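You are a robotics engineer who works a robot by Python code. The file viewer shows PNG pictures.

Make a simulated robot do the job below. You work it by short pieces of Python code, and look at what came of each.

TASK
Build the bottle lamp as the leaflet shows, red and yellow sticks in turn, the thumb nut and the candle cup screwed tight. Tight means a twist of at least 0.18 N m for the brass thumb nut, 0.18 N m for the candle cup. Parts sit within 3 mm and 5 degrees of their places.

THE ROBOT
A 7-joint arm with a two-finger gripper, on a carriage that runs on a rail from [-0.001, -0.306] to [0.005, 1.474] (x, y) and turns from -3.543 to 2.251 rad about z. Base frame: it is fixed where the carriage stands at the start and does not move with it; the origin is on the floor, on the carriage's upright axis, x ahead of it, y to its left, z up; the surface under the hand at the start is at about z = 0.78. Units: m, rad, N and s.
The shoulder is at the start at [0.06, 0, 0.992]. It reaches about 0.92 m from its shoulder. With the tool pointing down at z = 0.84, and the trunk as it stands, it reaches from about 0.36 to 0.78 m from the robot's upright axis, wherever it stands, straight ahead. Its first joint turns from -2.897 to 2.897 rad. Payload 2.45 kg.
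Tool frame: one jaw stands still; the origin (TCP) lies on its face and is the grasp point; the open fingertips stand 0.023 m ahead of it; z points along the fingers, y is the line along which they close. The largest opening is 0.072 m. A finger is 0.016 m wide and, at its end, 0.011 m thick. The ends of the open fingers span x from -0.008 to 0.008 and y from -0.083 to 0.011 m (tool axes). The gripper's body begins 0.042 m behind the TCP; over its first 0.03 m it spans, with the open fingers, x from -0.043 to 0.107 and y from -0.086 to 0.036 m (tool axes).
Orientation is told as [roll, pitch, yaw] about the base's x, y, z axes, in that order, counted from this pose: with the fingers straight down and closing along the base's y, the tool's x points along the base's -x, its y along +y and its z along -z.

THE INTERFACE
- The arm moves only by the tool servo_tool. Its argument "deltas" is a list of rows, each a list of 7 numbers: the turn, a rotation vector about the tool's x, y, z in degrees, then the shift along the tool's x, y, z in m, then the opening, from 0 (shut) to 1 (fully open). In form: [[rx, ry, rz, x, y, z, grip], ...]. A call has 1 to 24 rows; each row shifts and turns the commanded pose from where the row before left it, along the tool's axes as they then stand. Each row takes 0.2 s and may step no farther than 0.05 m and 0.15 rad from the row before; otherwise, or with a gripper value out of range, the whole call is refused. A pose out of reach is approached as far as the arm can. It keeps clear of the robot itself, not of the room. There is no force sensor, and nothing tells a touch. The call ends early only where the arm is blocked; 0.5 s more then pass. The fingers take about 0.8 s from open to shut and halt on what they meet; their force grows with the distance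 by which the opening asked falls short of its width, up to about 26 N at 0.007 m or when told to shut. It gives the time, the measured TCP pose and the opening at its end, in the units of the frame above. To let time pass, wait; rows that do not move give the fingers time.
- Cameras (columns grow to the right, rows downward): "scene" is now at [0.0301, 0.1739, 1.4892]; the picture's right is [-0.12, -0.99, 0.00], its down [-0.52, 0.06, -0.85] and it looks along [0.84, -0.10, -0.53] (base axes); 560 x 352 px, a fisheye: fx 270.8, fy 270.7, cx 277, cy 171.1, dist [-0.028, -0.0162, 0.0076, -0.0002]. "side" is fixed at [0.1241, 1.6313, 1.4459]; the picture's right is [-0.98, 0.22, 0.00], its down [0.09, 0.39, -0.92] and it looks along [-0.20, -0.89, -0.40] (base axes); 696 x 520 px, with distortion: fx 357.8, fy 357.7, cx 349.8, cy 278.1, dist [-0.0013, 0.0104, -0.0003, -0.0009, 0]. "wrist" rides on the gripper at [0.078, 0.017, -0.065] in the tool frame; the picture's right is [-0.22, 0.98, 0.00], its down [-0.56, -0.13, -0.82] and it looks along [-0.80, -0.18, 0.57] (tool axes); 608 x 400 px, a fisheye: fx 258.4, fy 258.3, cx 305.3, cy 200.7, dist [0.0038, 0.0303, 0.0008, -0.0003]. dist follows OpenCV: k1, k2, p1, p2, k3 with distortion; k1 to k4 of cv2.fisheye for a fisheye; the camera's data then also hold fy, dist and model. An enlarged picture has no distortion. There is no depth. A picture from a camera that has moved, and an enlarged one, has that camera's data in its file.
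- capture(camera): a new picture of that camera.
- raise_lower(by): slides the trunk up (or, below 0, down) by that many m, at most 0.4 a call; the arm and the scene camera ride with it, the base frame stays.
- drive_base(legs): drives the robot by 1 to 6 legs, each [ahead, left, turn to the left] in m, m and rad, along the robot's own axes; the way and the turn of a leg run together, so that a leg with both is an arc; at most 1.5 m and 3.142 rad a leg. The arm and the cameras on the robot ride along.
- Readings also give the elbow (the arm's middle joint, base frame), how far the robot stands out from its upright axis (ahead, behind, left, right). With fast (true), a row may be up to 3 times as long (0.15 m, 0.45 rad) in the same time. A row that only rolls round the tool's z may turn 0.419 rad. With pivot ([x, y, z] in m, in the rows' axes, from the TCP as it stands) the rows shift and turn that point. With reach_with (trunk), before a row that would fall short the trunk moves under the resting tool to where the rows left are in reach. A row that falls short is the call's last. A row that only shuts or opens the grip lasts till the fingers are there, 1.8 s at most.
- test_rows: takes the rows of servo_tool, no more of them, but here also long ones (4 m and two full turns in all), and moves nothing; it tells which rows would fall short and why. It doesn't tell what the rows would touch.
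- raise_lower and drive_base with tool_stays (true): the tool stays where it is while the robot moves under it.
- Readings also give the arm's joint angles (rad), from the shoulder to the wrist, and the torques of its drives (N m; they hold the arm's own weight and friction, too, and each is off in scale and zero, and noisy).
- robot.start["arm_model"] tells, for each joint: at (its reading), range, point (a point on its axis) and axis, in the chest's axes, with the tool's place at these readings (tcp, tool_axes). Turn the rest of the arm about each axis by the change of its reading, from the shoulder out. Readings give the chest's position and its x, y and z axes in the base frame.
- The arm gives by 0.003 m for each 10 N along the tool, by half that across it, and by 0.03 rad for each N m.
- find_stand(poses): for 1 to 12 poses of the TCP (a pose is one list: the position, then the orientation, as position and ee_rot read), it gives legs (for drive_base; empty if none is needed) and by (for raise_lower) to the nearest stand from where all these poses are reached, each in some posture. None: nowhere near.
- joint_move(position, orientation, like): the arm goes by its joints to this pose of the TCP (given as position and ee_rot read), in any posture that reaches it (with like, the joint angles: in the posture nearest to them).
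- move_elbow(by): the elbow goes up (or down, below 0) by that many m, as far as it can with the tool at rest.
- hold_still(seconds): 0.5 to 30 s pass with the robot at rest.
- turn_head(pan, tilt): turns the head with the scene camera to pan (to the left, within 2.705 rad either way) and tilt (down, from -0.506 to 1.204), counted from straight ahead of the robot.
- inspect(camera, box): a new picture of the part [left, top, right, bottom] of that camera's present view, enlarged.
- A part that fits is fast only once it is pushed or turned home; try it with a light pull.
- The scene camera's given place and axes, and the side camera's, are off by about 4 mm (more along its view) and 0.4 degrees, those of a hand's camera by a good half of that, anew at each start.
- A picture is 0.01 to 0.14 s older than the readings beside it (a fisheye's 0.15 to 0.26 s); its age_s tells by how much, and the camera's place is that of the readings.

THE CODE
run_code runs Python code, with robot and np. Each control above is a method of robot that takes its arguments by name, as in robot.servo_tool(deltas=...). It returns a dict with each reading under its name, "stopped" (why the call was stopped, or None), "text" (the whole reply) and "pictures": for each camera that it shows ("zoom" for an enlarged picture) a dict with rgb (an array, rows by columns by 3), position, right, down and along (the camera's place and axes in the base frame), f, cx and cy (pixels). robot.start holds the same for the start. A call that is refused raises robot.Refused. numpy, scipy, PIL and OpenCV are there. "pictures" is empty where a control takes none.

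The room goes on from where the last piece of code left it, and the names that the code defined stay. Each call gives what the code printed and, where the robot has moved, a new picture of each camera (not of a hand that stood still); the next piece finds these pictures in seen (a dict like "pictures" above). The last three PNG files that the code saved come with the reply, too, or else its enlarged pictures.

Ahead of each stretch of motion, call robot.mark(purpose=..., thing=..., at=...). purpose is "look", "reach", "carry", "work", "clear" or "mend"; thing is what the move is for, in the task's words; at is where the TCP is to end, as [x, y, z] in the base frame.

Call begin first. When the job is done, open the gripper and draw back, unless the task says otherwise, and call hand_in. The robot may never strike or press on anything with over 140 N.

Request:
begin()

```text
The code runs in /workdir/runs/start0.
time: 0.0
position: [0.3909, 0.2013, 1.0479]
ee_rot: [-0.001, 0.0, 0.0]
gripper_width: 0.0721
joint angles: [-0.459, 0.159, 0.096, 2.032, -0.319, 1.115, 0.262]
joint torques: [-0.34, -12.2, -0.91, -7.36, -0.13, 0.11, 0.04]
elbow: [0.1525, 0.0501, 1.3864]
trunk travel left (down, up): [-0.475, 0.115]
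robot x, y, heading: [0.0023, 0.0008, -0.006]
stands out: [0.448, 0.228, 1.684, 0.517]
chest position: [-0.0009, -0.0011, 0.992]
chest axes: [[1.0, 0.0, 0.0], [0.0, 1.0, 0.0], [0.0, 0.0, 1.0]]
head pan, tilt: [-0.119, 0.555]
at 0 s; pictures: scene, wrist, side
```

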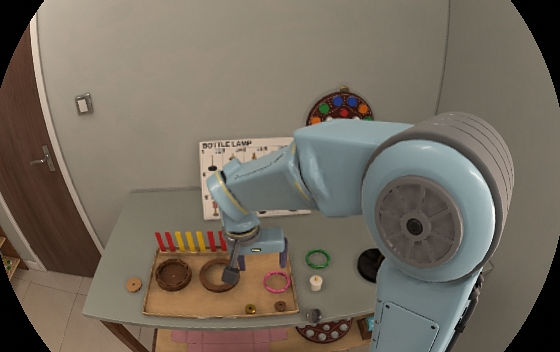

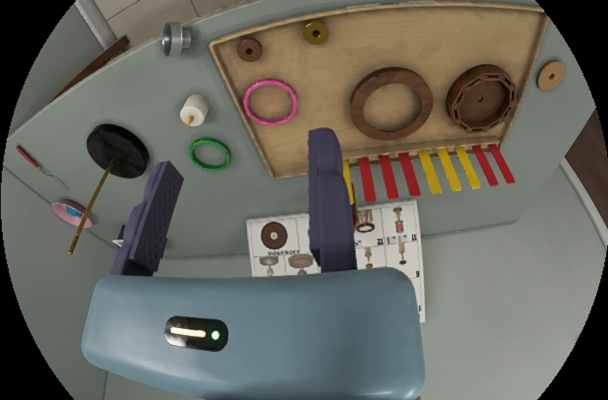

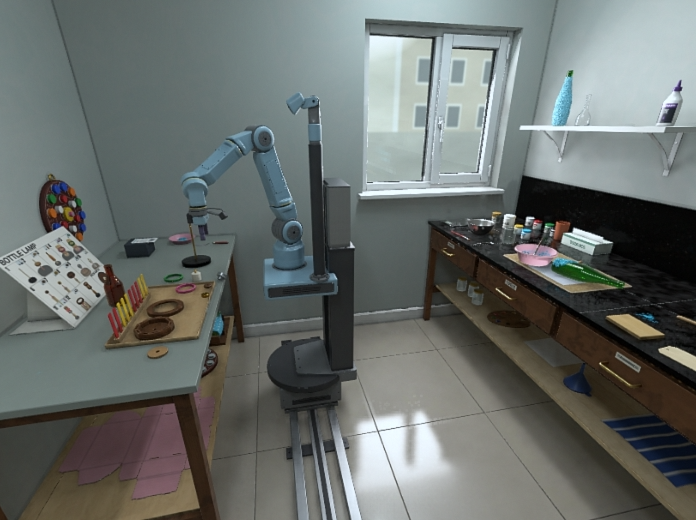

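```python
print(robot.start.keys())
print(robot.start['arm_model'])
from PIL import Image
def save(p,name):
    Image.fromarray(p['rgb']).save(name)
r=robot.inspect(camera='side',box=[0,215,130,345]); save(r['pictures']['zoom'],'a.png')
print({k:v for k,v in r['pictures']['zoom'].items() if k!='rgb'}, r['pictures']['zoom']['rgb'].shape)
r=robot.inspect(camera='scene',box=[190,130,320,230]); save(r['pictures']['zoom'],'b.png')
r=robot.inspect(camera='wrist',box=[235,190,435,340]); save(r['pictures']['zoom'],'c.png')
```

```text
dict_keys(['stopped', 'text', 'time', 'position', 'ee_rot', 'gripper_width', 'joint angles', 'joint torques', 'elbow', 'trunk travel left (down, up)', 'robot x, y, heading', 'stands out', 'chest position', 'chest axes', 'head pan, tilt', 'pictures', 'arm_model'])
{'at': [-0.45955, 0.15917, 0.09547, 2.03139, -0.31992, 1.11457, 0.26162], 'range': [[-2.86234, 2.86234], [-1.46608, 2.05949], [-2.56563, 2.56563], [0.03491, 2.56563], [-2.86234, 2.86234], [-2.86234, 2.86234], [-3.00197, 3.00197]], 'point': [[0.06, 0.0, -0.1684], [0.06, 0.0, 0.0], [0.0773, 0.0086, 0.1202], [0.1498, 0.0485, 0.3947], [0.2403, 0.105, 0.3657], [0.392, 0.201, 0.2378], [0.3919, 0.2011, 0.1678]], 'axis': [[0.0, 0.0, -1.0], [-0.4435, 0.8963, 0.0], [0.1421, 0.0703, 0.9873], [-0.5259, 0.8504, 0.0151], [0.6881, 0.4358, -0.5802], [-0.2243, 0.8368, -0.4995], [-0.0001, 0.0008, -1.0]], 'slides': [False, False, False, False, False, False, False], 'tcp': [0.3919, 0.2012, 0.0562], 'tool_axes': [[-1.0, -0.0003, 0.0001], [-0.0003, 1.0, 0.0008], [-0.0001, 0.0008, -1.0]]}
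{'position': array([0.1241, 1.6313, 1.4459]), 'right': array([-0.9765,  0.2156,  0.    ]), 'down': array([ 0.0867,  0.3926, -0.9156]), 'along': array([-0.1974, -0.8941, -0.402 ]), 'f': 1426.3, 'cx': 1474.6, 'cy': 250.7, 'age_s': 0.03} (517, 696, 3)
at 0 s; pictures: a.png, b.png, c.png
```

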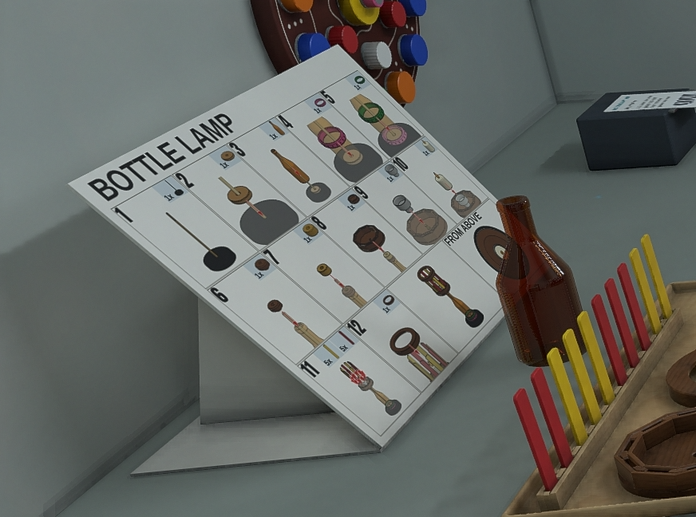

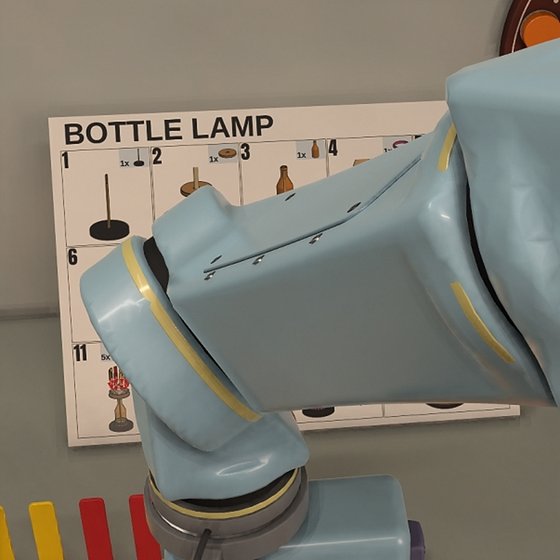

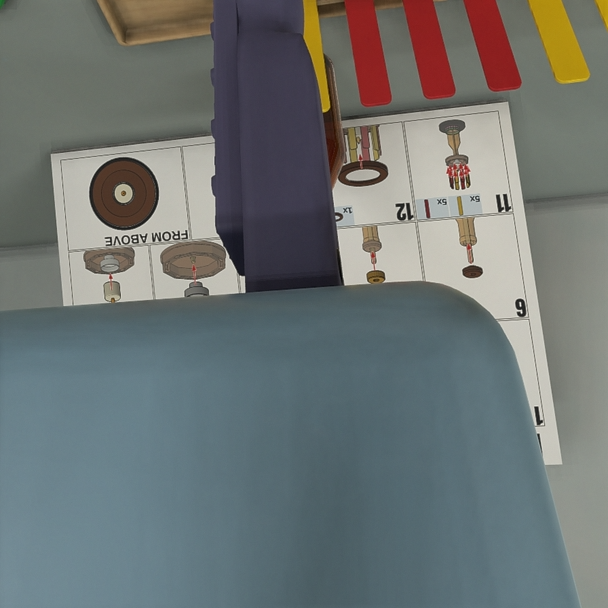

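```python
import cv2
def zoom(cam,box):
    return robot.inspect(camera=cam,box=list(box))['pictures']['zoom']
z1=zoom('side',[0,225,110,335]); save(z1,'a.png')
print({k:v for k,v in z1.items() if k!='rgb'}, z1['rgb'].shape)
print({k:v for k,v in robot.start['pictures']['wrist'].items() if k!='rgb'})
print({k:v for k,v in robot.start['pictures']['scene'].items() if k!='rgb'})
print({k:v for k,v in robot.start['pictures']['side'].items() if k!='rgb'})
z2=zoom('side',[25,230,85,290]); save(z2,'b.png')
z3=zoom('side',[40,260,100,320]); save(z3,'c.png')
```

```text
{'position': array([0.1241, 1.6313, 1.4459]), 'right': array([-0.9765,  0.2156,  0.    ]), 'down': array([ 0.0867,  0.3926, -0.9156]), 'along': array([-0.1974, -0.8941, -0.402 ]), 'f': 1687.1, 'cx': 1727.2, 'cy': 249.2, 'age_s': 0.03} (517, 696, 3)
{'position': array([0.3151, 0.2187, 1.1128]), 'right': array([2.173e-01, 9.761e-01, 3.000e-04]), 'down': array([ 0.5597, -0.1249,  0.8192]), 'along': array([ 0.7996, -0.1779, -0.5735]), 'f': 258.4, 'cx': 305.3, 'cy': 200.7, 'fy': 258.3, 'dist': array([ 0.0038,  0.0303,  0.0008, -0.0003]), 'model': 'fisheye', 'age_s': 0.213}
{'position': array([0.0301, 0.1739, 1.4892]), 'right': array([-0.1182, -0.993 ,  0.    ]), 'down': array([-0.5234,  0.0623, -0.8498]), 'along': array([ 0.8439, -0.1005, -0.5271]), 'f': 270.8, 'cx': 277.0, 'cy': 171.1, 'fy': 270.7, 'dist': array([-0.028 , -0.0162,  0.0076, -0.0002]), 'model': 'fisheye', 'age_s': 0.181}
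{'position': array([0.1241, 1.6313, 1.4459]), 'right': array([-0.9765,  0.2156,  0.    ]), 'down': array([ 0.0867,  0.3926, -0.9156]), 'along': array([-0.1974, -0.8941, -0.402 ]), 'f': 357.8, 'cx': 349.8, 'cy': 278.1, 'fy': 357.7, 'dist': array([-0.0013,  0.0104, -0.0003, -0.0009,  0.    ]), 'model': 'radial', 'age_s': 0.03}
at 0 s; pictures: a.png, b.png, c.png
```

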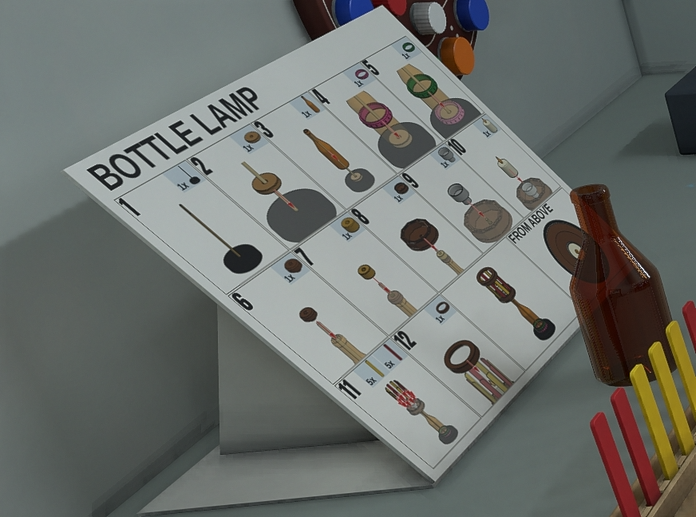

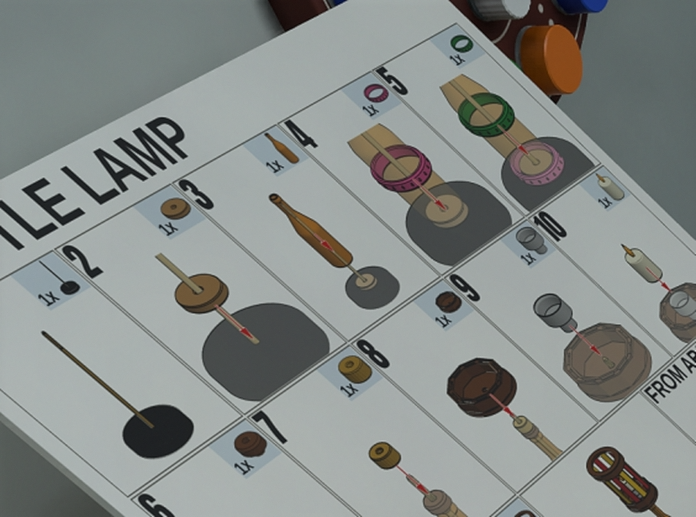

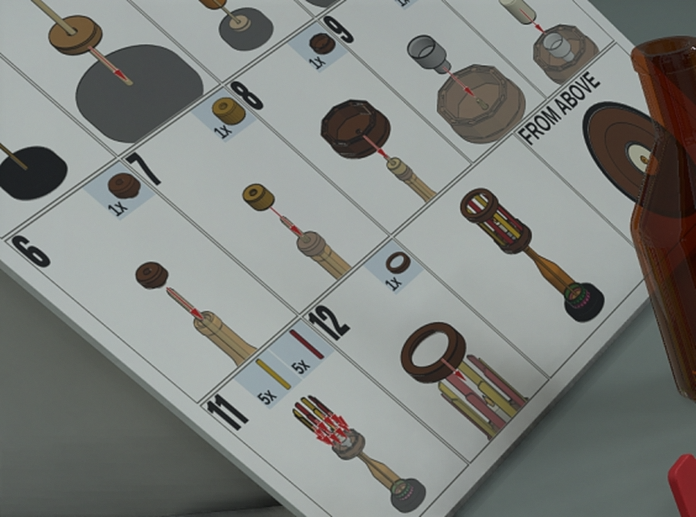

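```python
from scipy.spatial.transform import Rotation as Rot
np.set_printoptions(precision=4,suppress=True,linewidth=150)
def camR(p): return np.array([p['right'],p['down'],p['along']])
def proj(p,X):
    X=np.atleast_2d(np.array(X,float))
    c=(X-p['position'])@camR(p).T
    fy=p.get('fy',p['f'])
    m=p.get('model')
    if m=='fisheye':
        r=np.hypot(c[:,0],c[:,1]); th=np.arctan2(r,c[:,2]); k=p['dist']
        td=th*(1+k[0]*th**2+k[1]*th**4+k[2]*th**6+k[3]*th**8)
        s=td/np.maximum(r,1e-12); x=c[:,0]*s; y=c[:,1]*s
    else:
        x=c[:,0]/c[:,2]; y=c[:,1]/c[:,2]
        if m=='radial':
            k1,k2,p1,p2,k3=p['dist']; r2=x*x+y*y; d=1+k1*r2+k2*r2**2+k3*r2**3
            x,y=x*d+2*p1*x*y+p2*(r2+2*x*x), y*d+p1*(r2+2*y*y)+2*p2*x*y
    return np.c_[p['f']*x+p['cx'],fy*y+p['cy']]
def ray(p,uv):
    uv=np.atleast_2d(np.array(uv,float)); fy=p.get('fy',p['f'])
    x=(uv[:,0]-p['cx'])/p['f']; y=(uv[:,1]-p['cy'])/fy
    m=p.get('model')
    if m=='fisheye':
        td=np.hypot(x,y); th=td.copy(); k=p['dist']
        for i in range(20):
            th=th-(th*(1+k[0]*th**2+k[1]*th**4+k[2]*th**6+k[3]*th**8)-td)/(1+3*k[0]*th**2+5*k[1]*th**4+7*k[2]*th**6+9*k[3]*th**8)
        s=np.sin(th)/np.maximum(td,1e-12); c=np.c_[x*s,y*s,np.cos(th)]
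    else:
        if m=='radial':
            K=np.array([[p['f'],0,p['cx']],[0,fy,p['cy']],[0,0,1]])
            u=cv2.undistortPoints(uv.reshape(-1,1,2),K,np.array(p['dist'])).reshape(-1,2); x=u[:,0]; y=u[:,1]
        c=np.c_[x,y,np.ones(len(x))]
    d=c@camR(p); return d/np.linalg.norm(d,axis=1)[:,None]
def onz(p,uv,z):
    d=ray(p,uv); t=(z-p['position'][2])/d[:,2]; return p['position']+d*t[:,None]
def tri(obs):
    A=np.zeros((3,3)); b=np.zeros(3)
    for p,uv in obs:
        d=ray(p,uv)[0]; M=np.eye(3)-np.outer(d,d); A+=M; b+=M@p['position']
    X=np.linalg.solve(A,b)
    res=[np.linalg.norm(np.cross(X-p['position'],ray(p,uv)[0])) for p,uv in obs]
    return X,np.array(res)
# rectify
src=np.float32([[64,170],[386,6],[627,275],[434,481]])
# find corners
W,H=1500,1000
Hm=cv2.getPerspectiveTransform(np.float32([[0,0],[W,0],[W,H],[0,H]]),np.float32([[64,170],[386,6],[622,262],[434,481]]))
gx,gy=np.meshgrid(np.arange(W),np.arange(H))
uv=cv2.perspectiveTransform(np.float32(np.c_[gx.ravel(),gy.ravel()])[None],Hm)[0]
D=ray(z1,uv)
out=np.zeros((H,W,3),np.uint8)
zs=[z1]+[zoom('side',b) for b in ([0,235,58,293],[30,222,88,280],[55,250,113,308],[30,275,88,333],[25,250,83,308])]
for z in zs:
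    u=proj(z,z['position']+D).astype(np.float32).reshape(H,W,2)
    im=cv2.remap(z['rgb'],u[...,0],u[...,1],cv2.INTER_CUBIC)
    ok=(u[...,0]>2)&(u[...,0]<693)&(u[...,1]>2)&(u[...,1]<514)
    out[ok]=im[ok]
Image.fromarray(np.clip(out*1.5,0,255).astype(np.uint8)).save('a.png')
```

```text
at 0 s; pictures: a.png
```

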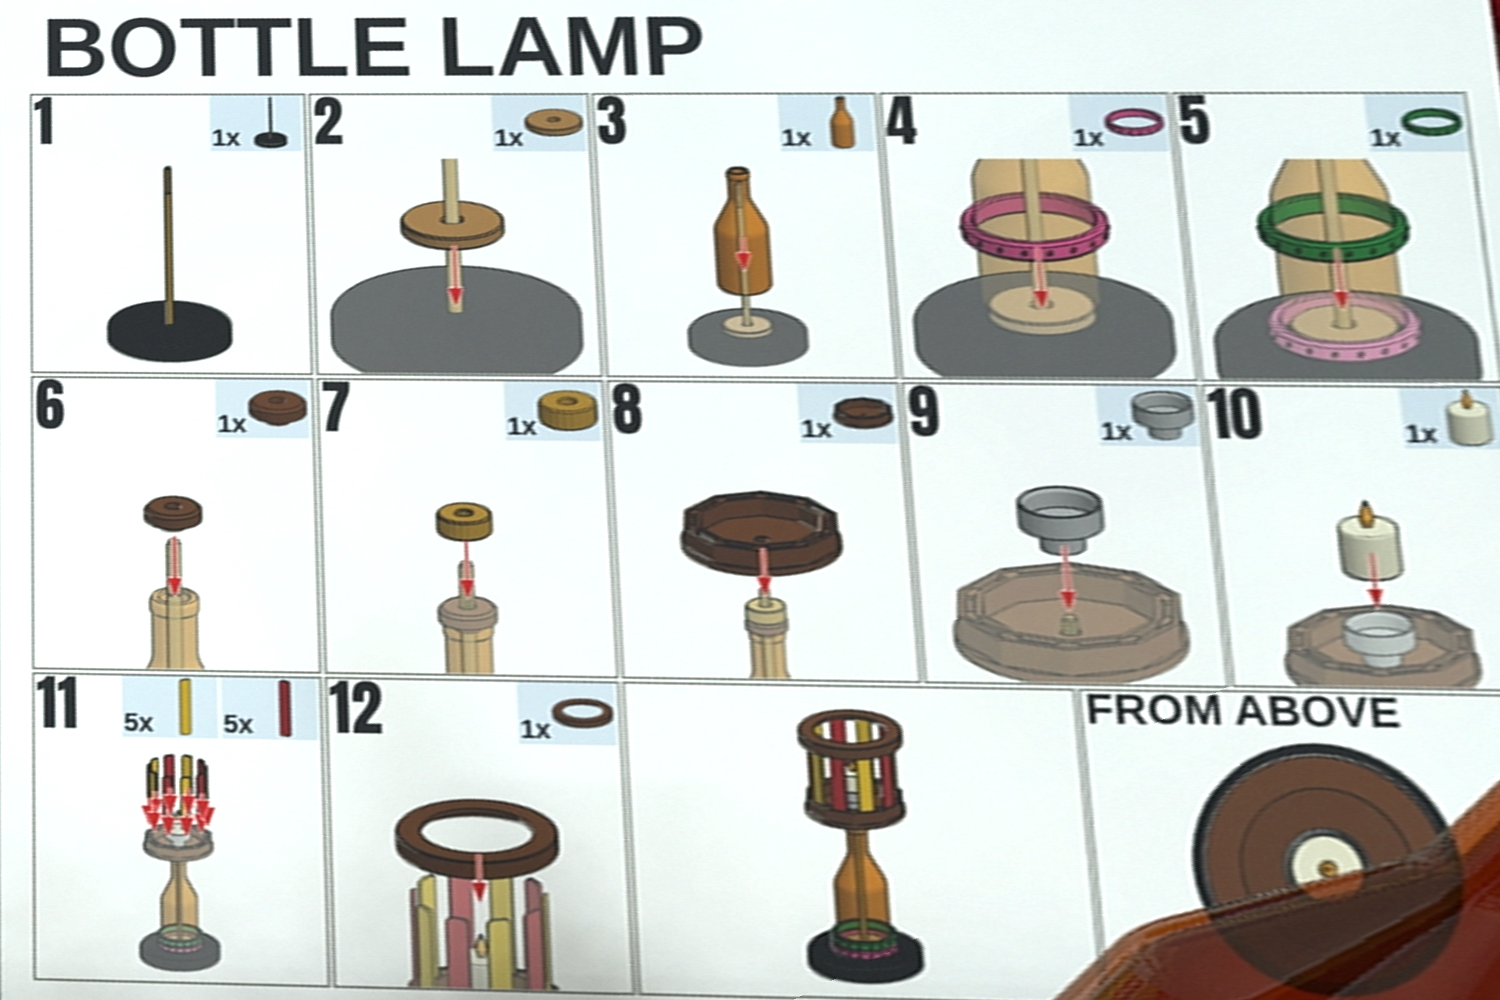

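```python
w1=zoom('wrist',[0,90,200,290]); save(w1,'a.png')
w2=zoom('wrist',[150,0,350,200]); save(w2,'b.png')
w3=zoom('wrist',[340,20,580,220]); save(w3,'c.png')
```

```text
at 0 s; pictures: a.png, b.png, c.png
```

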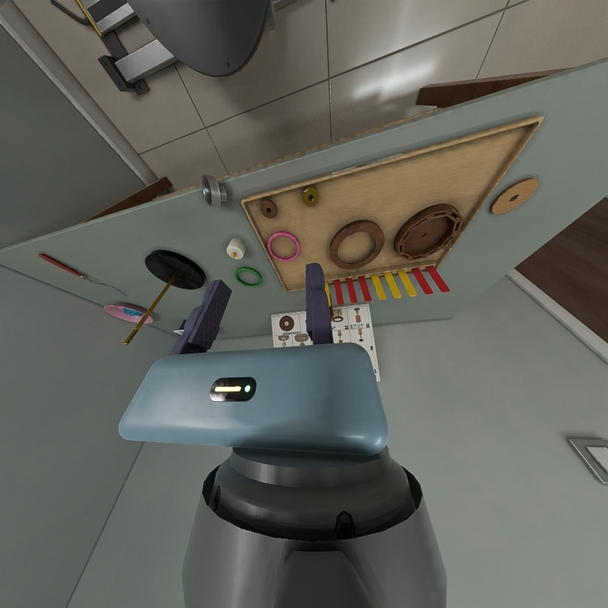

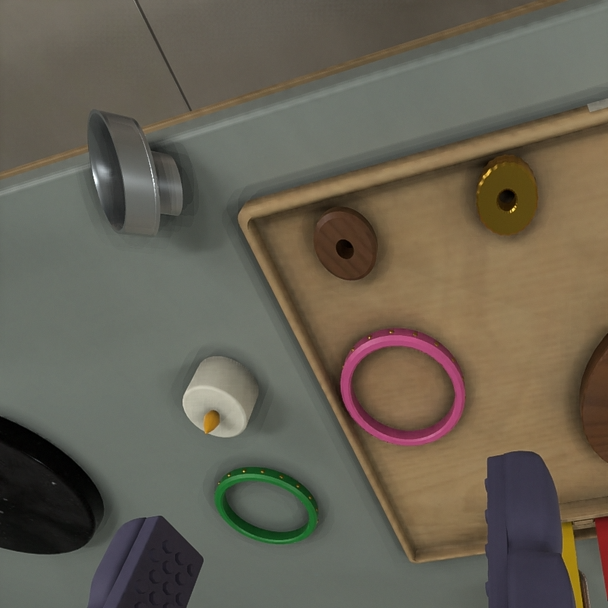

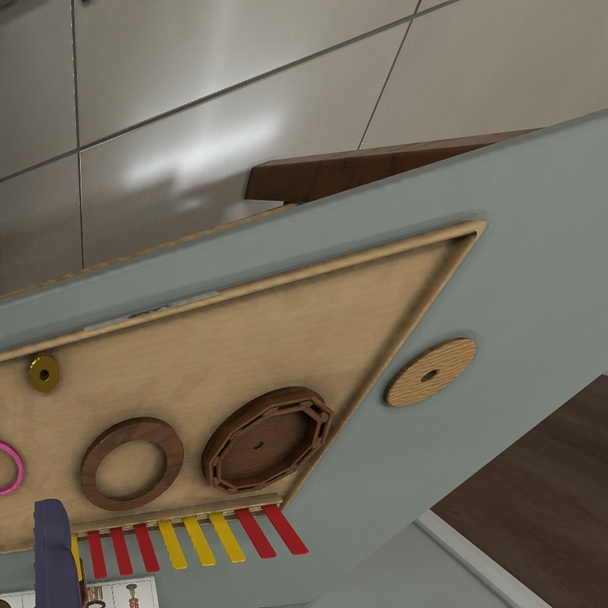

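```python
s1=zoom('side',[150,195,250,305]); save(s1,'a.png')
s2=zoom('side',[90,255,220,370]); save(s2,'b.png')
c1=zoom('scene',[110,215,260,330]); save(c1,'c.png')
```

```text
at 0 s; pictures: a.png, b.png, c.png
```

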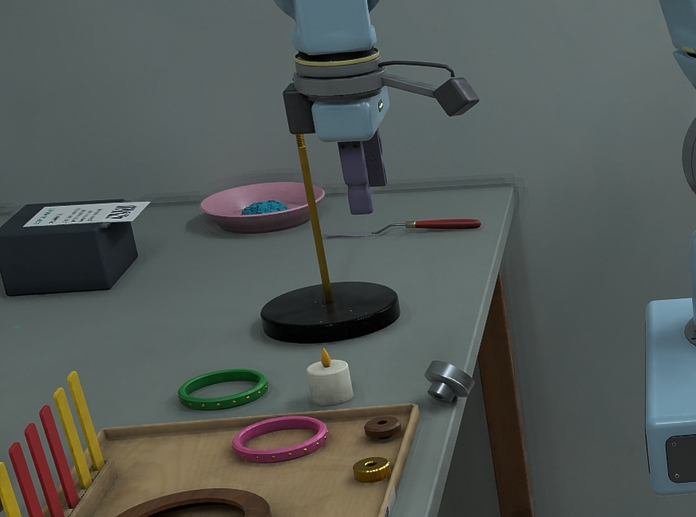

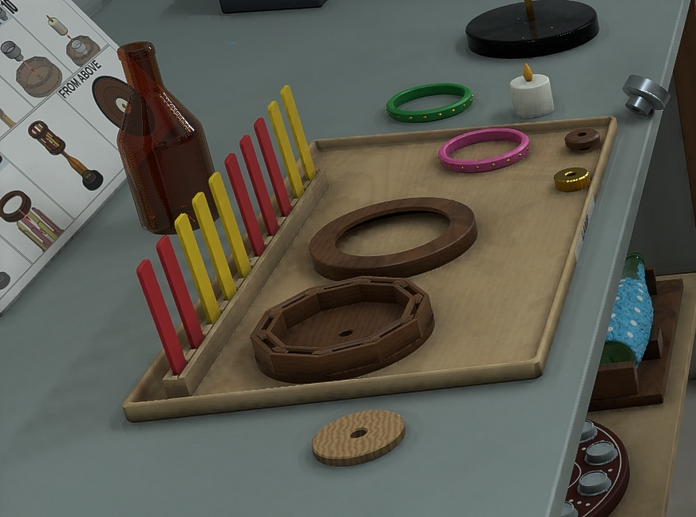

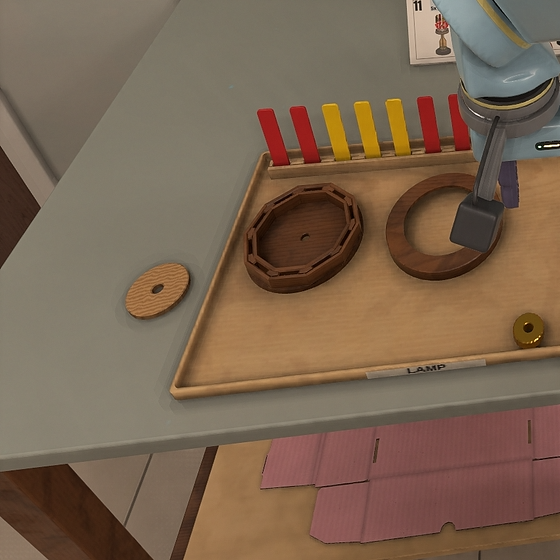

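```python
P0=robot.start['pictures']
def T(name,obs):
    X,res=tri(obs); print(name,X,res*1000); return X
T('cork hole',[(w3,(430,376)),(s2,(359,433)),(c1,(157,289))])
T('nut hole',[(w2,(507,200)),(s2,(572,173)),(c1,(528,327))])
T('dish hole',[(w3,(259,445)),(s2,(346,333)),(c1,(305,237))])
T('cap hole',[(w2,(345,249)),(s2,(582,134))])
T('flame tip',[(w2,(206,433)),(s2,(526,63))])
T('rod base',[(P0['wrist'],(113,160)),(s1,(329,302))])
T('rod top',[(P0['wrist'],(70,254)),(s1,(300,134))])
T('tray corner',[(w2,(243,211)),(s2,(613,119))])
T('tray corner2',[(w3,(484,223)),(s2,(541,363)),(c1,(173,390))])
T('stick1 top',[(w3,(299,553)),(s2,(143,262)),(c1,(265,109))])
T('stick2 top',[(w3,(267,556)),(s2,(163,238)),(c1,(298,106))])
def view(cam,X,half,cur=None,N=600,up=(0,0,1)):
    """virtual pinhole view looking at X, half = metric half width"""
    p=cur if cur is not None else robot.capture(camera=cam)['pictures'][cam]
    X=np.array(X,float); a=X-p['position']; dist=np.linalg.norm(a); a/=dist
    upv=np.array(up,float)
    r=np.cross(a,upv); r/=np.linalg.norm(r); d=np.cross(a,r)
    f=N/2/(half/dist)
    v=dict(position=p['position'],right=r,down=d,along=a,f=f,cx=(N-1)/2,cy=(N-1)/2)
    gx,gy=np.meshgrid(np.arange(N),np.arange(N))
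    D=ray(v,np.c_[gx.ravel(),gy.ravel()])
    uv=proj(p,p['position']+D[::37])
    h,w=p['rgb'].shape[:2]
    box=[max(0,uv[:,0].min()-1),max(0,uv[:,1].min()-1),min(w,uv[:,0].max()+1),min(h,uv[:,1].max()+1)]
    z=zoom(cam,[int(np.floor(box[0])),int(np.floor(box[1])),int(np.ceil(box[2])),int(np.ceil(box[3]))])
    u=proj(z,z['position']+D).astype(np.float32).reshape(N,N,2)
    v['rgb']=cv2.remap(z['rgb'],u[...,0],u[...,1],cv2.INTER_CUBIC)
    v['position']=z['position']
    return v
def mosaic(vs,name,cols=3,gain=1.0):
    ims=[v['rgb'] if isinstance(v,dict) else v for v in vs]
    while len(ims)%cols: ims.append(np.zeros_like(ims[0]))
    im=np.vstack([np.hstack(ims[i:i+cols]) for i in range(0,len(ims),cols)])
    Image.fromarray(np.clip(im*float(gain),0,255).astype(np.uint8)).save(name)
```

```text
cork hole [0.5084 0.5917 0.7873] [1.1612 0.4482 1.1436]
nut hole [0.42   0.2063 0.7931] [2.6119 0.5672 2.576 ]
dish hole [0.551  0.4521 0.7895] [2.1716 0.5438 2.2956]
cap hole [0.4223 0.1226 0.7954] [0.0818 0.0818]
flame tip [0.487  0.0062 0.8288] [0.5848 0.5848]
rod base [ 0.5294 -0.2408  0.7897] [2.4522 2.4522]
rod top [ 0.5147 -0.1965  1.002 ] [12.5283 12.5283]
tray corner [0.3986 0.0774 0.789 ] [1.5169 1.5169]
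tray corner2 [0.3985 0.5328 0.7926] [1.6256 1.6374 2.1593]
stick1 top [0.6523 0.4978 0.8891] [1.5357 1.1034 2.511 ]
stick2 top [0.652  0.4611 0.8887] [2.2822 1.0908 3.2661]
at 0 s; pictures: none, as the robot has not moved
```

```python
items={'cork':([0.508,0.592,0.785],0.045),'nut':([0.42,0.206,0.79],0.03),'cap':([0.422,0.1226,0.79],0.03),'cup':([0.39,0.0,0.80],0.05),'candle':([0.487,0.006,0.80],0.04),'dish':([0.551,0.452,0.79],0.08),'ring':([0.55,0.31,0.79],0.08),'pink':([0.51,0.13,0.79],0.055),'green':([0.59,0.0,0.785],0.06)}
V={}
for n,(X,h) in items.items():
    for cam in ['wrist','side','scene']:
        V[n,cam]=view(cam,X,h,cur=P0[cam],N=450,up=(0,0,1) if cam!='wrist' else (1,0,0))
ks=list(items)
for i,f in enumerate('abc'):
    mosaic([V[n,c] for n in ks[3*i:3*i+3] for c in ['wrist','side','scene']],f+'.png',gain=1.4)
```

```text
at 0 s; pictures: a.png, b.png, c.png
```

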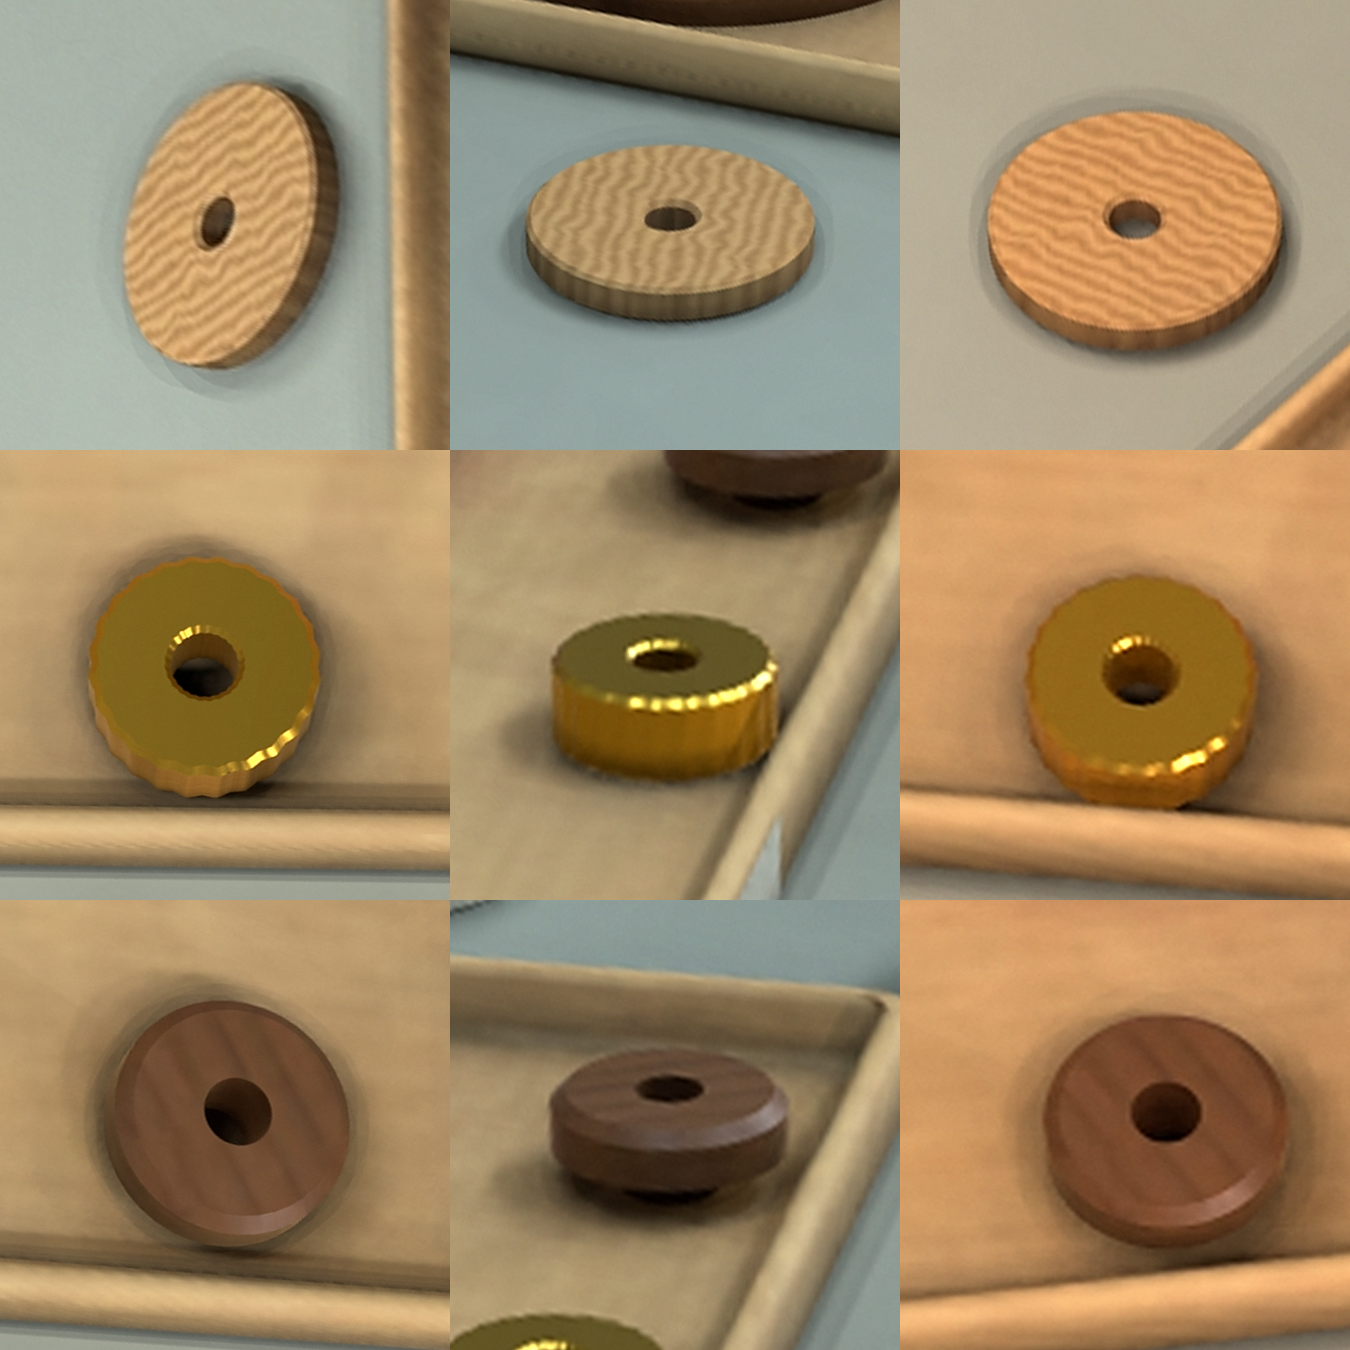

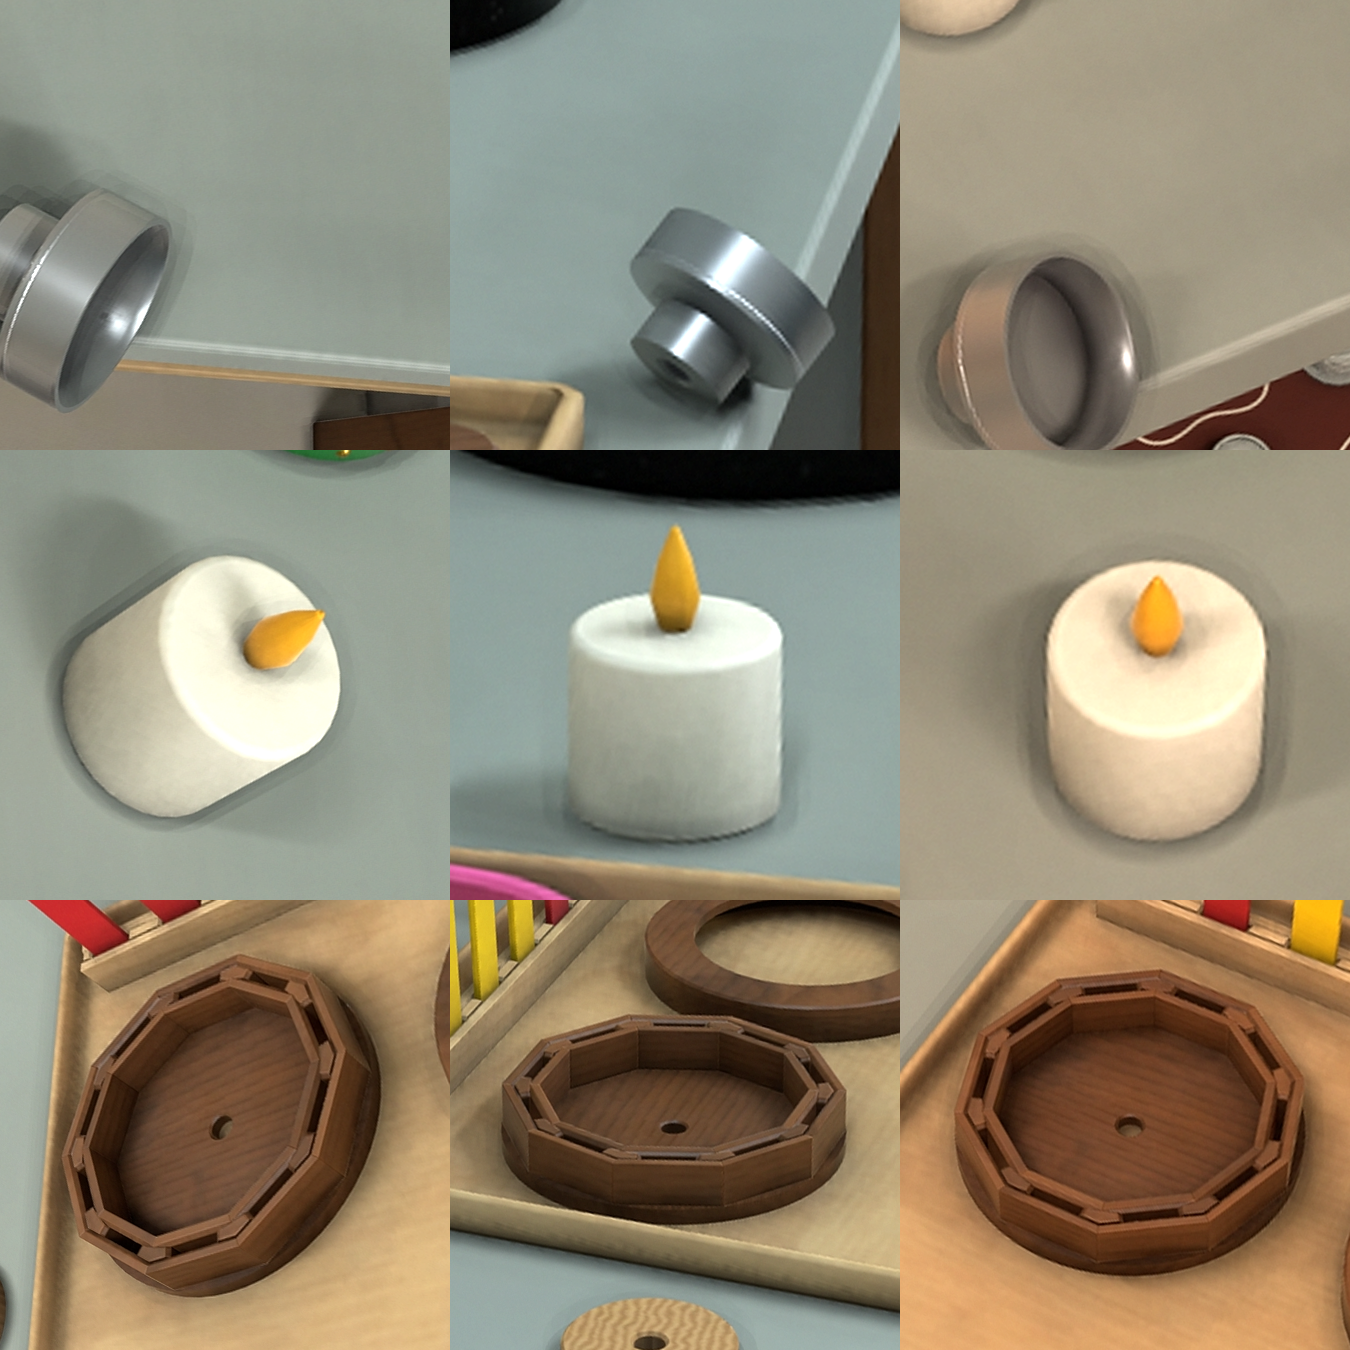

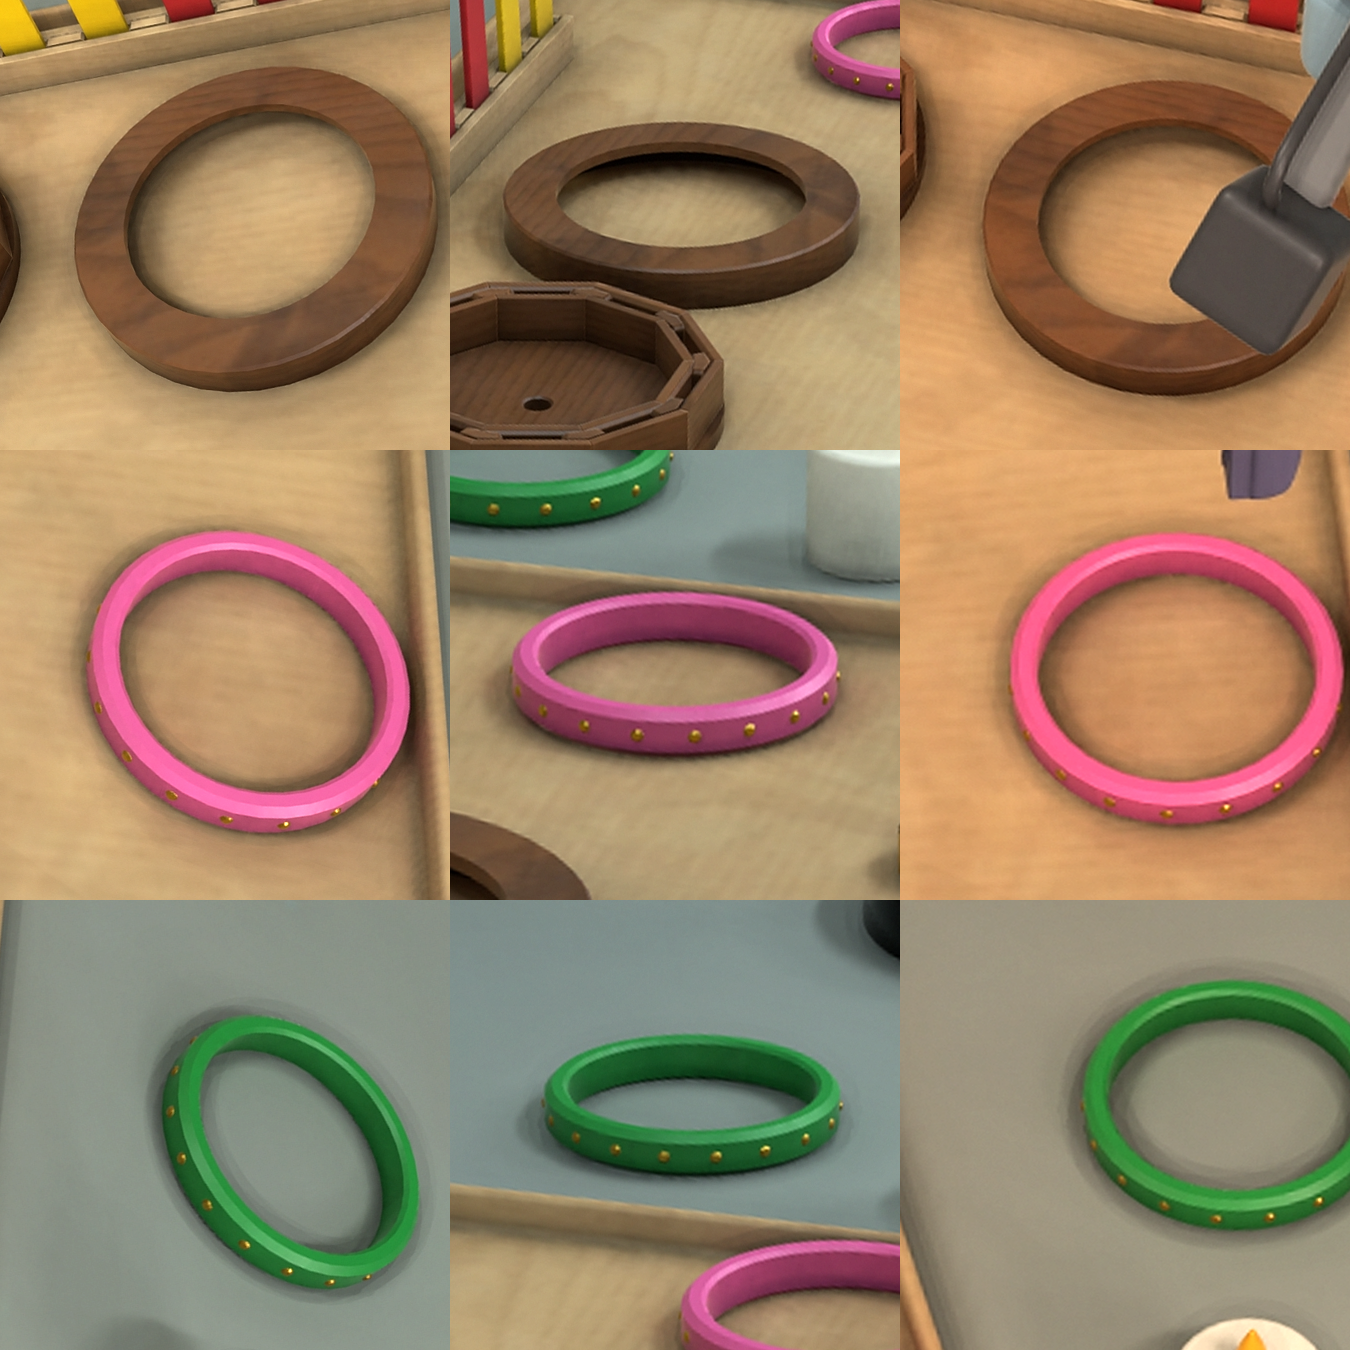

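```python
vs=[]
V['base','side']=view('side',[0.529,-0.24,0.90],0.16,cur=P0['side'],N=700)
V['base','wrist']=view('wrist',[0.529,-0.24,0.90],0.16,cur=P0['wrist'],N=700)
mosaic([V['base','side'],V['base','wrist']],'a.png',cols=2,gain=1.4)
V['bottle','side']=view('side',[0.74,0.24,0.87],0.14,cur=P0['side'],N=700)
V['sticks','side']=view('side',[0.652,0.35,0.84],0.12,cur=P0['side'],N=700)
mosaic([V['bottle','side'],V['sticks','side']],'b.png',cols=2,gain=1.4)
V['sticks','wrist']=view('wrist',[0.652,0.42,0.84],0.11,cur=P0['wrist'],N=700)
V['sticks','scene']=view('scene',[0.652,0.42,0.84],0.11,cur=P0['scene'],N=700)
mosaic([V['sticks','wrist'],V['sticks','scene']],'c.png',cols=2,gain=1.4)
```

```text
at 0 s; pictures: a.png, b.png, c.png
```

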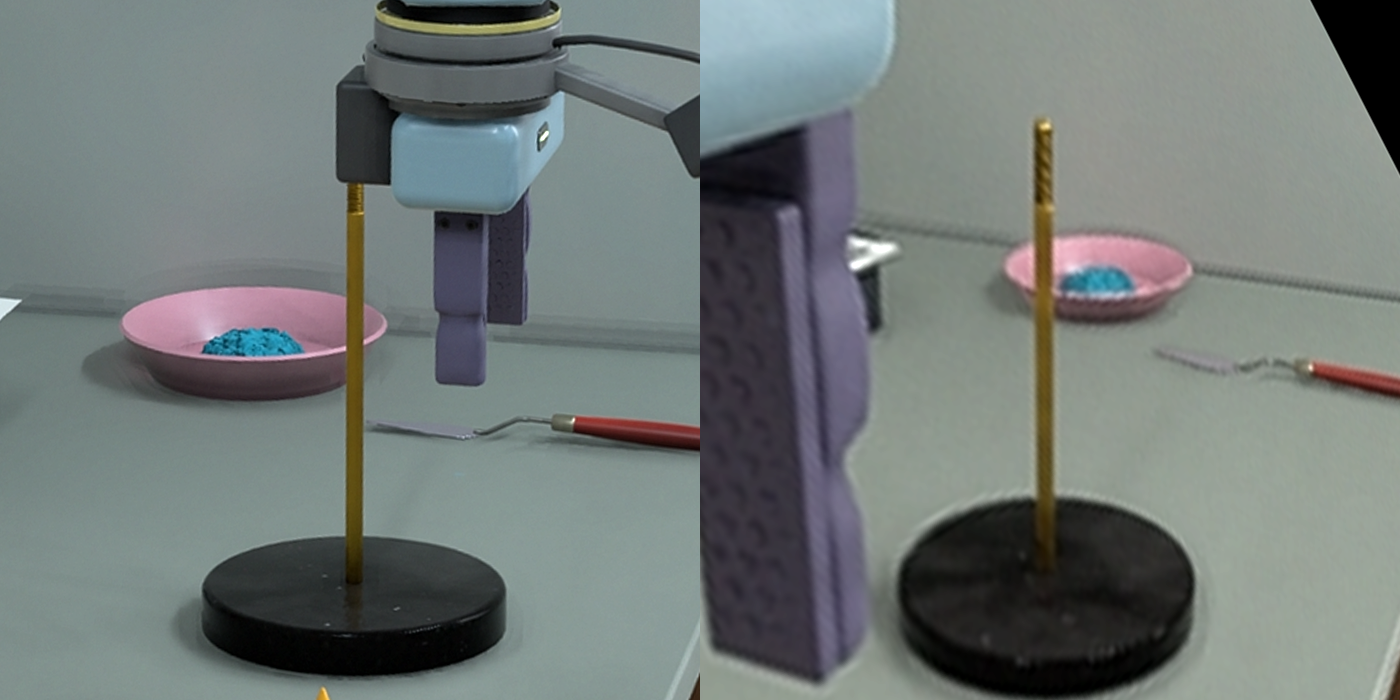

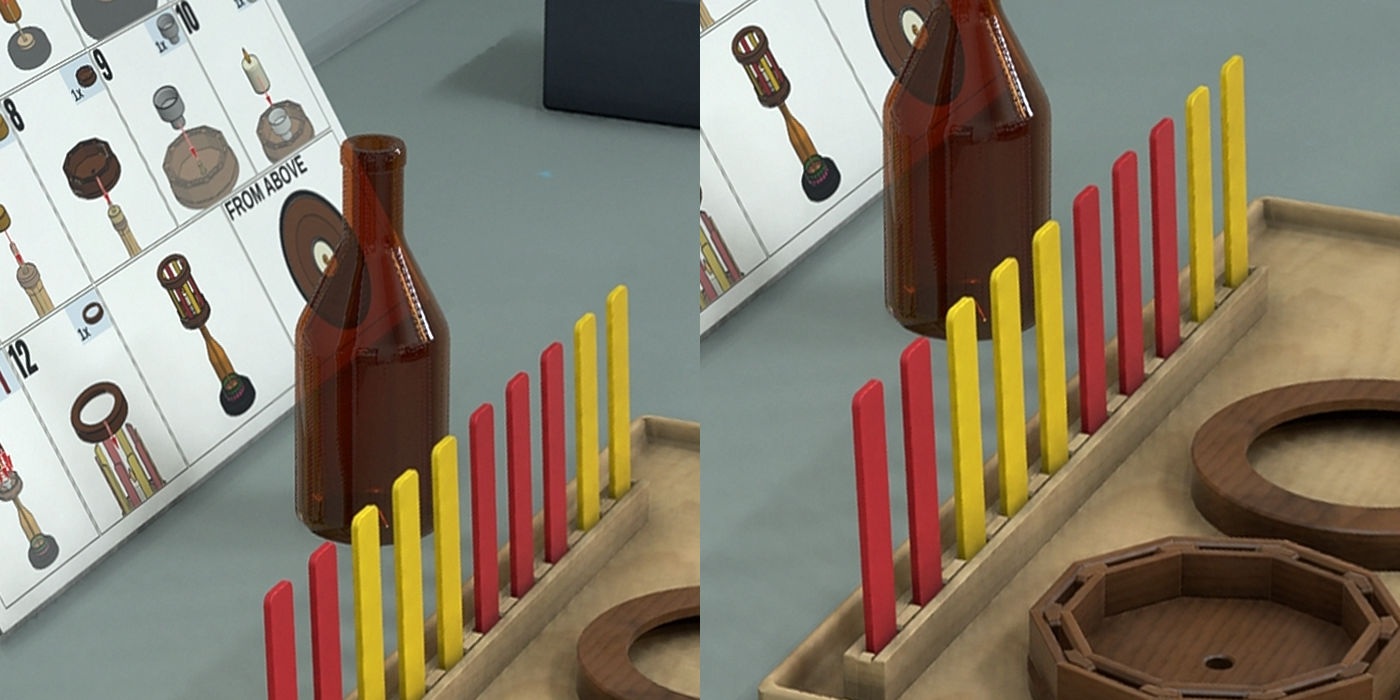

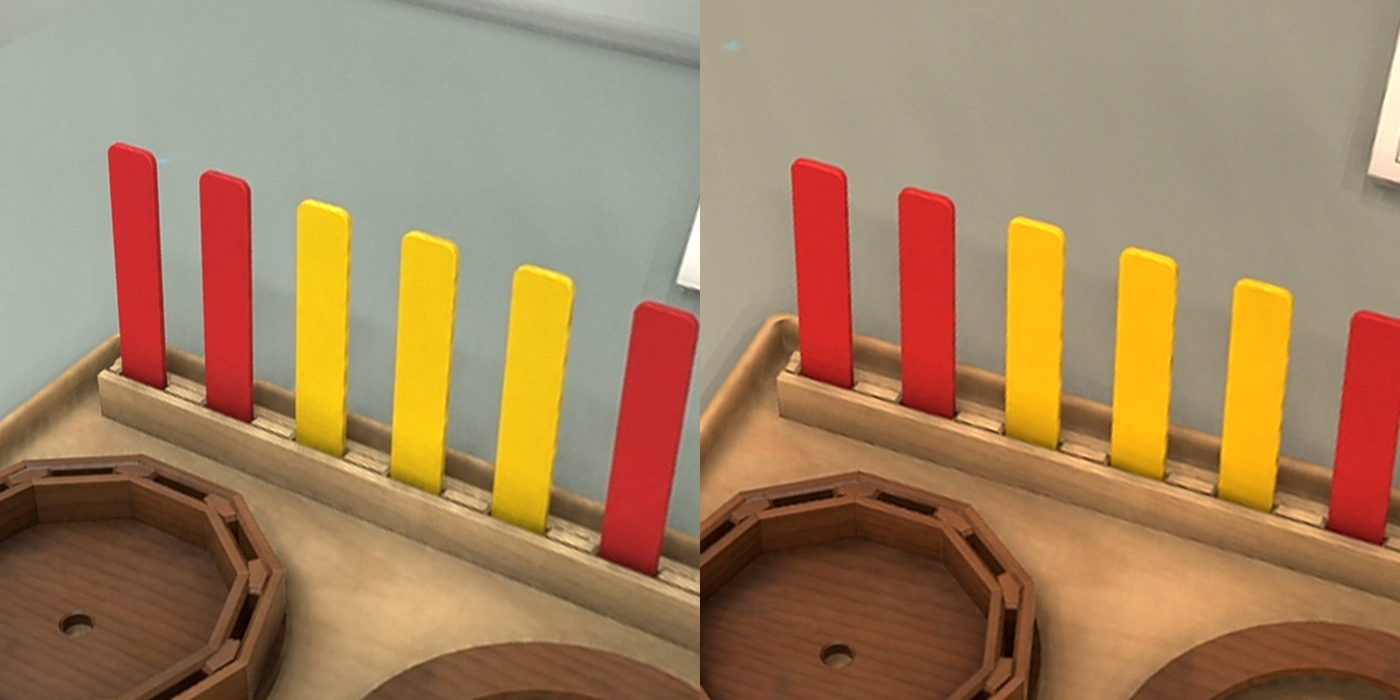

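```python
R0=np.diag([-1.,1,-1])
def e2R(e): return Rot.from_euler('xyz',e).as_matrix()@R0
def R2e(R): return Rot.from_matrix(R@R0).as_euler('xyz')
def Rz(a): return Rot.from_euler('z',a,degrees=True).as_matrix()
def ori(yaw,tilt=0):
    "yaw about base z (deg); tilt>0 leans the hand so that the camera side (+x) comes up"
    return Rz(yaw)@R0@Rot.from_euler('y',tilt,degrees=True).as_matrix()
print(ori(0,35))
S=dict(last=robot.start,p=np.array(robot.start['position']),R=e2R(robot.start['ee_rot']),g=1.0,rest=0)
AM=robot.start['arm_model']
def fk(q,chest):
    Rr=np.eye(3); t=np.zeros(3); pts=[]
    for i in range(7):
        a=np.array(AM['axis'][i]); a=a/np.linalg.norm(a); pt=np.array(AM['point'][i])
        pts.append(Rr@pt+t+chest)
        Ri=Rot.from_rotvec(a*(q[i]-AM['at'][i])).as_matrix()
        t=t+Rr@(pt-Ri@pt); Rr=Rr@Ri
    return Rr@np.array(AM['tcp'])+t+chest, Rr@np.array(AM['tool_axes']).T, np.array(pts)
print(fk(robot.start['joint angles'],np.array(robot.start['chest position'])))
T('rod base',[(V['base','side'],(354,581)),(V['base','wrist'],(345,568))])
T('thread start',[(V['base','side'],(356,212)),(V['base','wrist'],(344,205))])
d=ray(V['base','wrist'],(344,120))[0]; p=V['base','wrist']['position']; print(p+d*(np.hypot(*(np.array([0.529,-0.235])-p[:2]))/np.hypot(*d[:2])))
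print('bottle',onz(V['bottle','side'],(372,513),0.779))
poses=[[0.652,0.498,0.89,0,0,1.57],[0.57,-0.27,1.14,0,0,0],[0.529,-0.22,1.21,0,0,0],[0.74,0.24,0.96,0,0,0],[0.42,0.12,0.81,0,0,0]]
print(robot.find_stand(poses=poses))
```

```text
[[-0.8192  0.     -0.5736]
 [ 0.      1.      0.    ]
 [ 0.5736  0.     -0.8192]]
(array([0.3907, 0.2001, 1.0481]), array([[-1.    ,  0.0008, -0.0013],
       [ 0.0008,  1.    ,  0.0012],
       [ 0.0013,  0.0012, -1.    ]]), array([[ 0.0591, -0.0011,  0.8236],
       [ 0.0591, -0.0011,  0.992 ],
       [ 0.0764,  0.0075,  1.1122],
       [ 0.1489,  0.0473,  1.3867],
       [ 0.2393,  0.1038,  1.3577],
       [ 0.391 ,  0.1998,  1.2297],
       [ 0.3908,  0.1999,  1.1597]]))
rod base [ 0.5231 -0.2224  0.7946] [0.0593 0.0593]
thread start [ 0.5221 -0.2204  0.972 ] [2.0276 2.0276]
[ 0.5292 -0.2349  1.0063]
bottle [[0.7504 0.1932 0.779 ]]
{'stopped': None, 'text': 'legs: [[0.0005, 0.1469, 0.0]]\nby: 0.1', 'legs': [[0.0005, 0.1469, 0.0]], 'by': 0.1, 'pictures': {}}
at 0 s; pictures: scene, wrist, side
```

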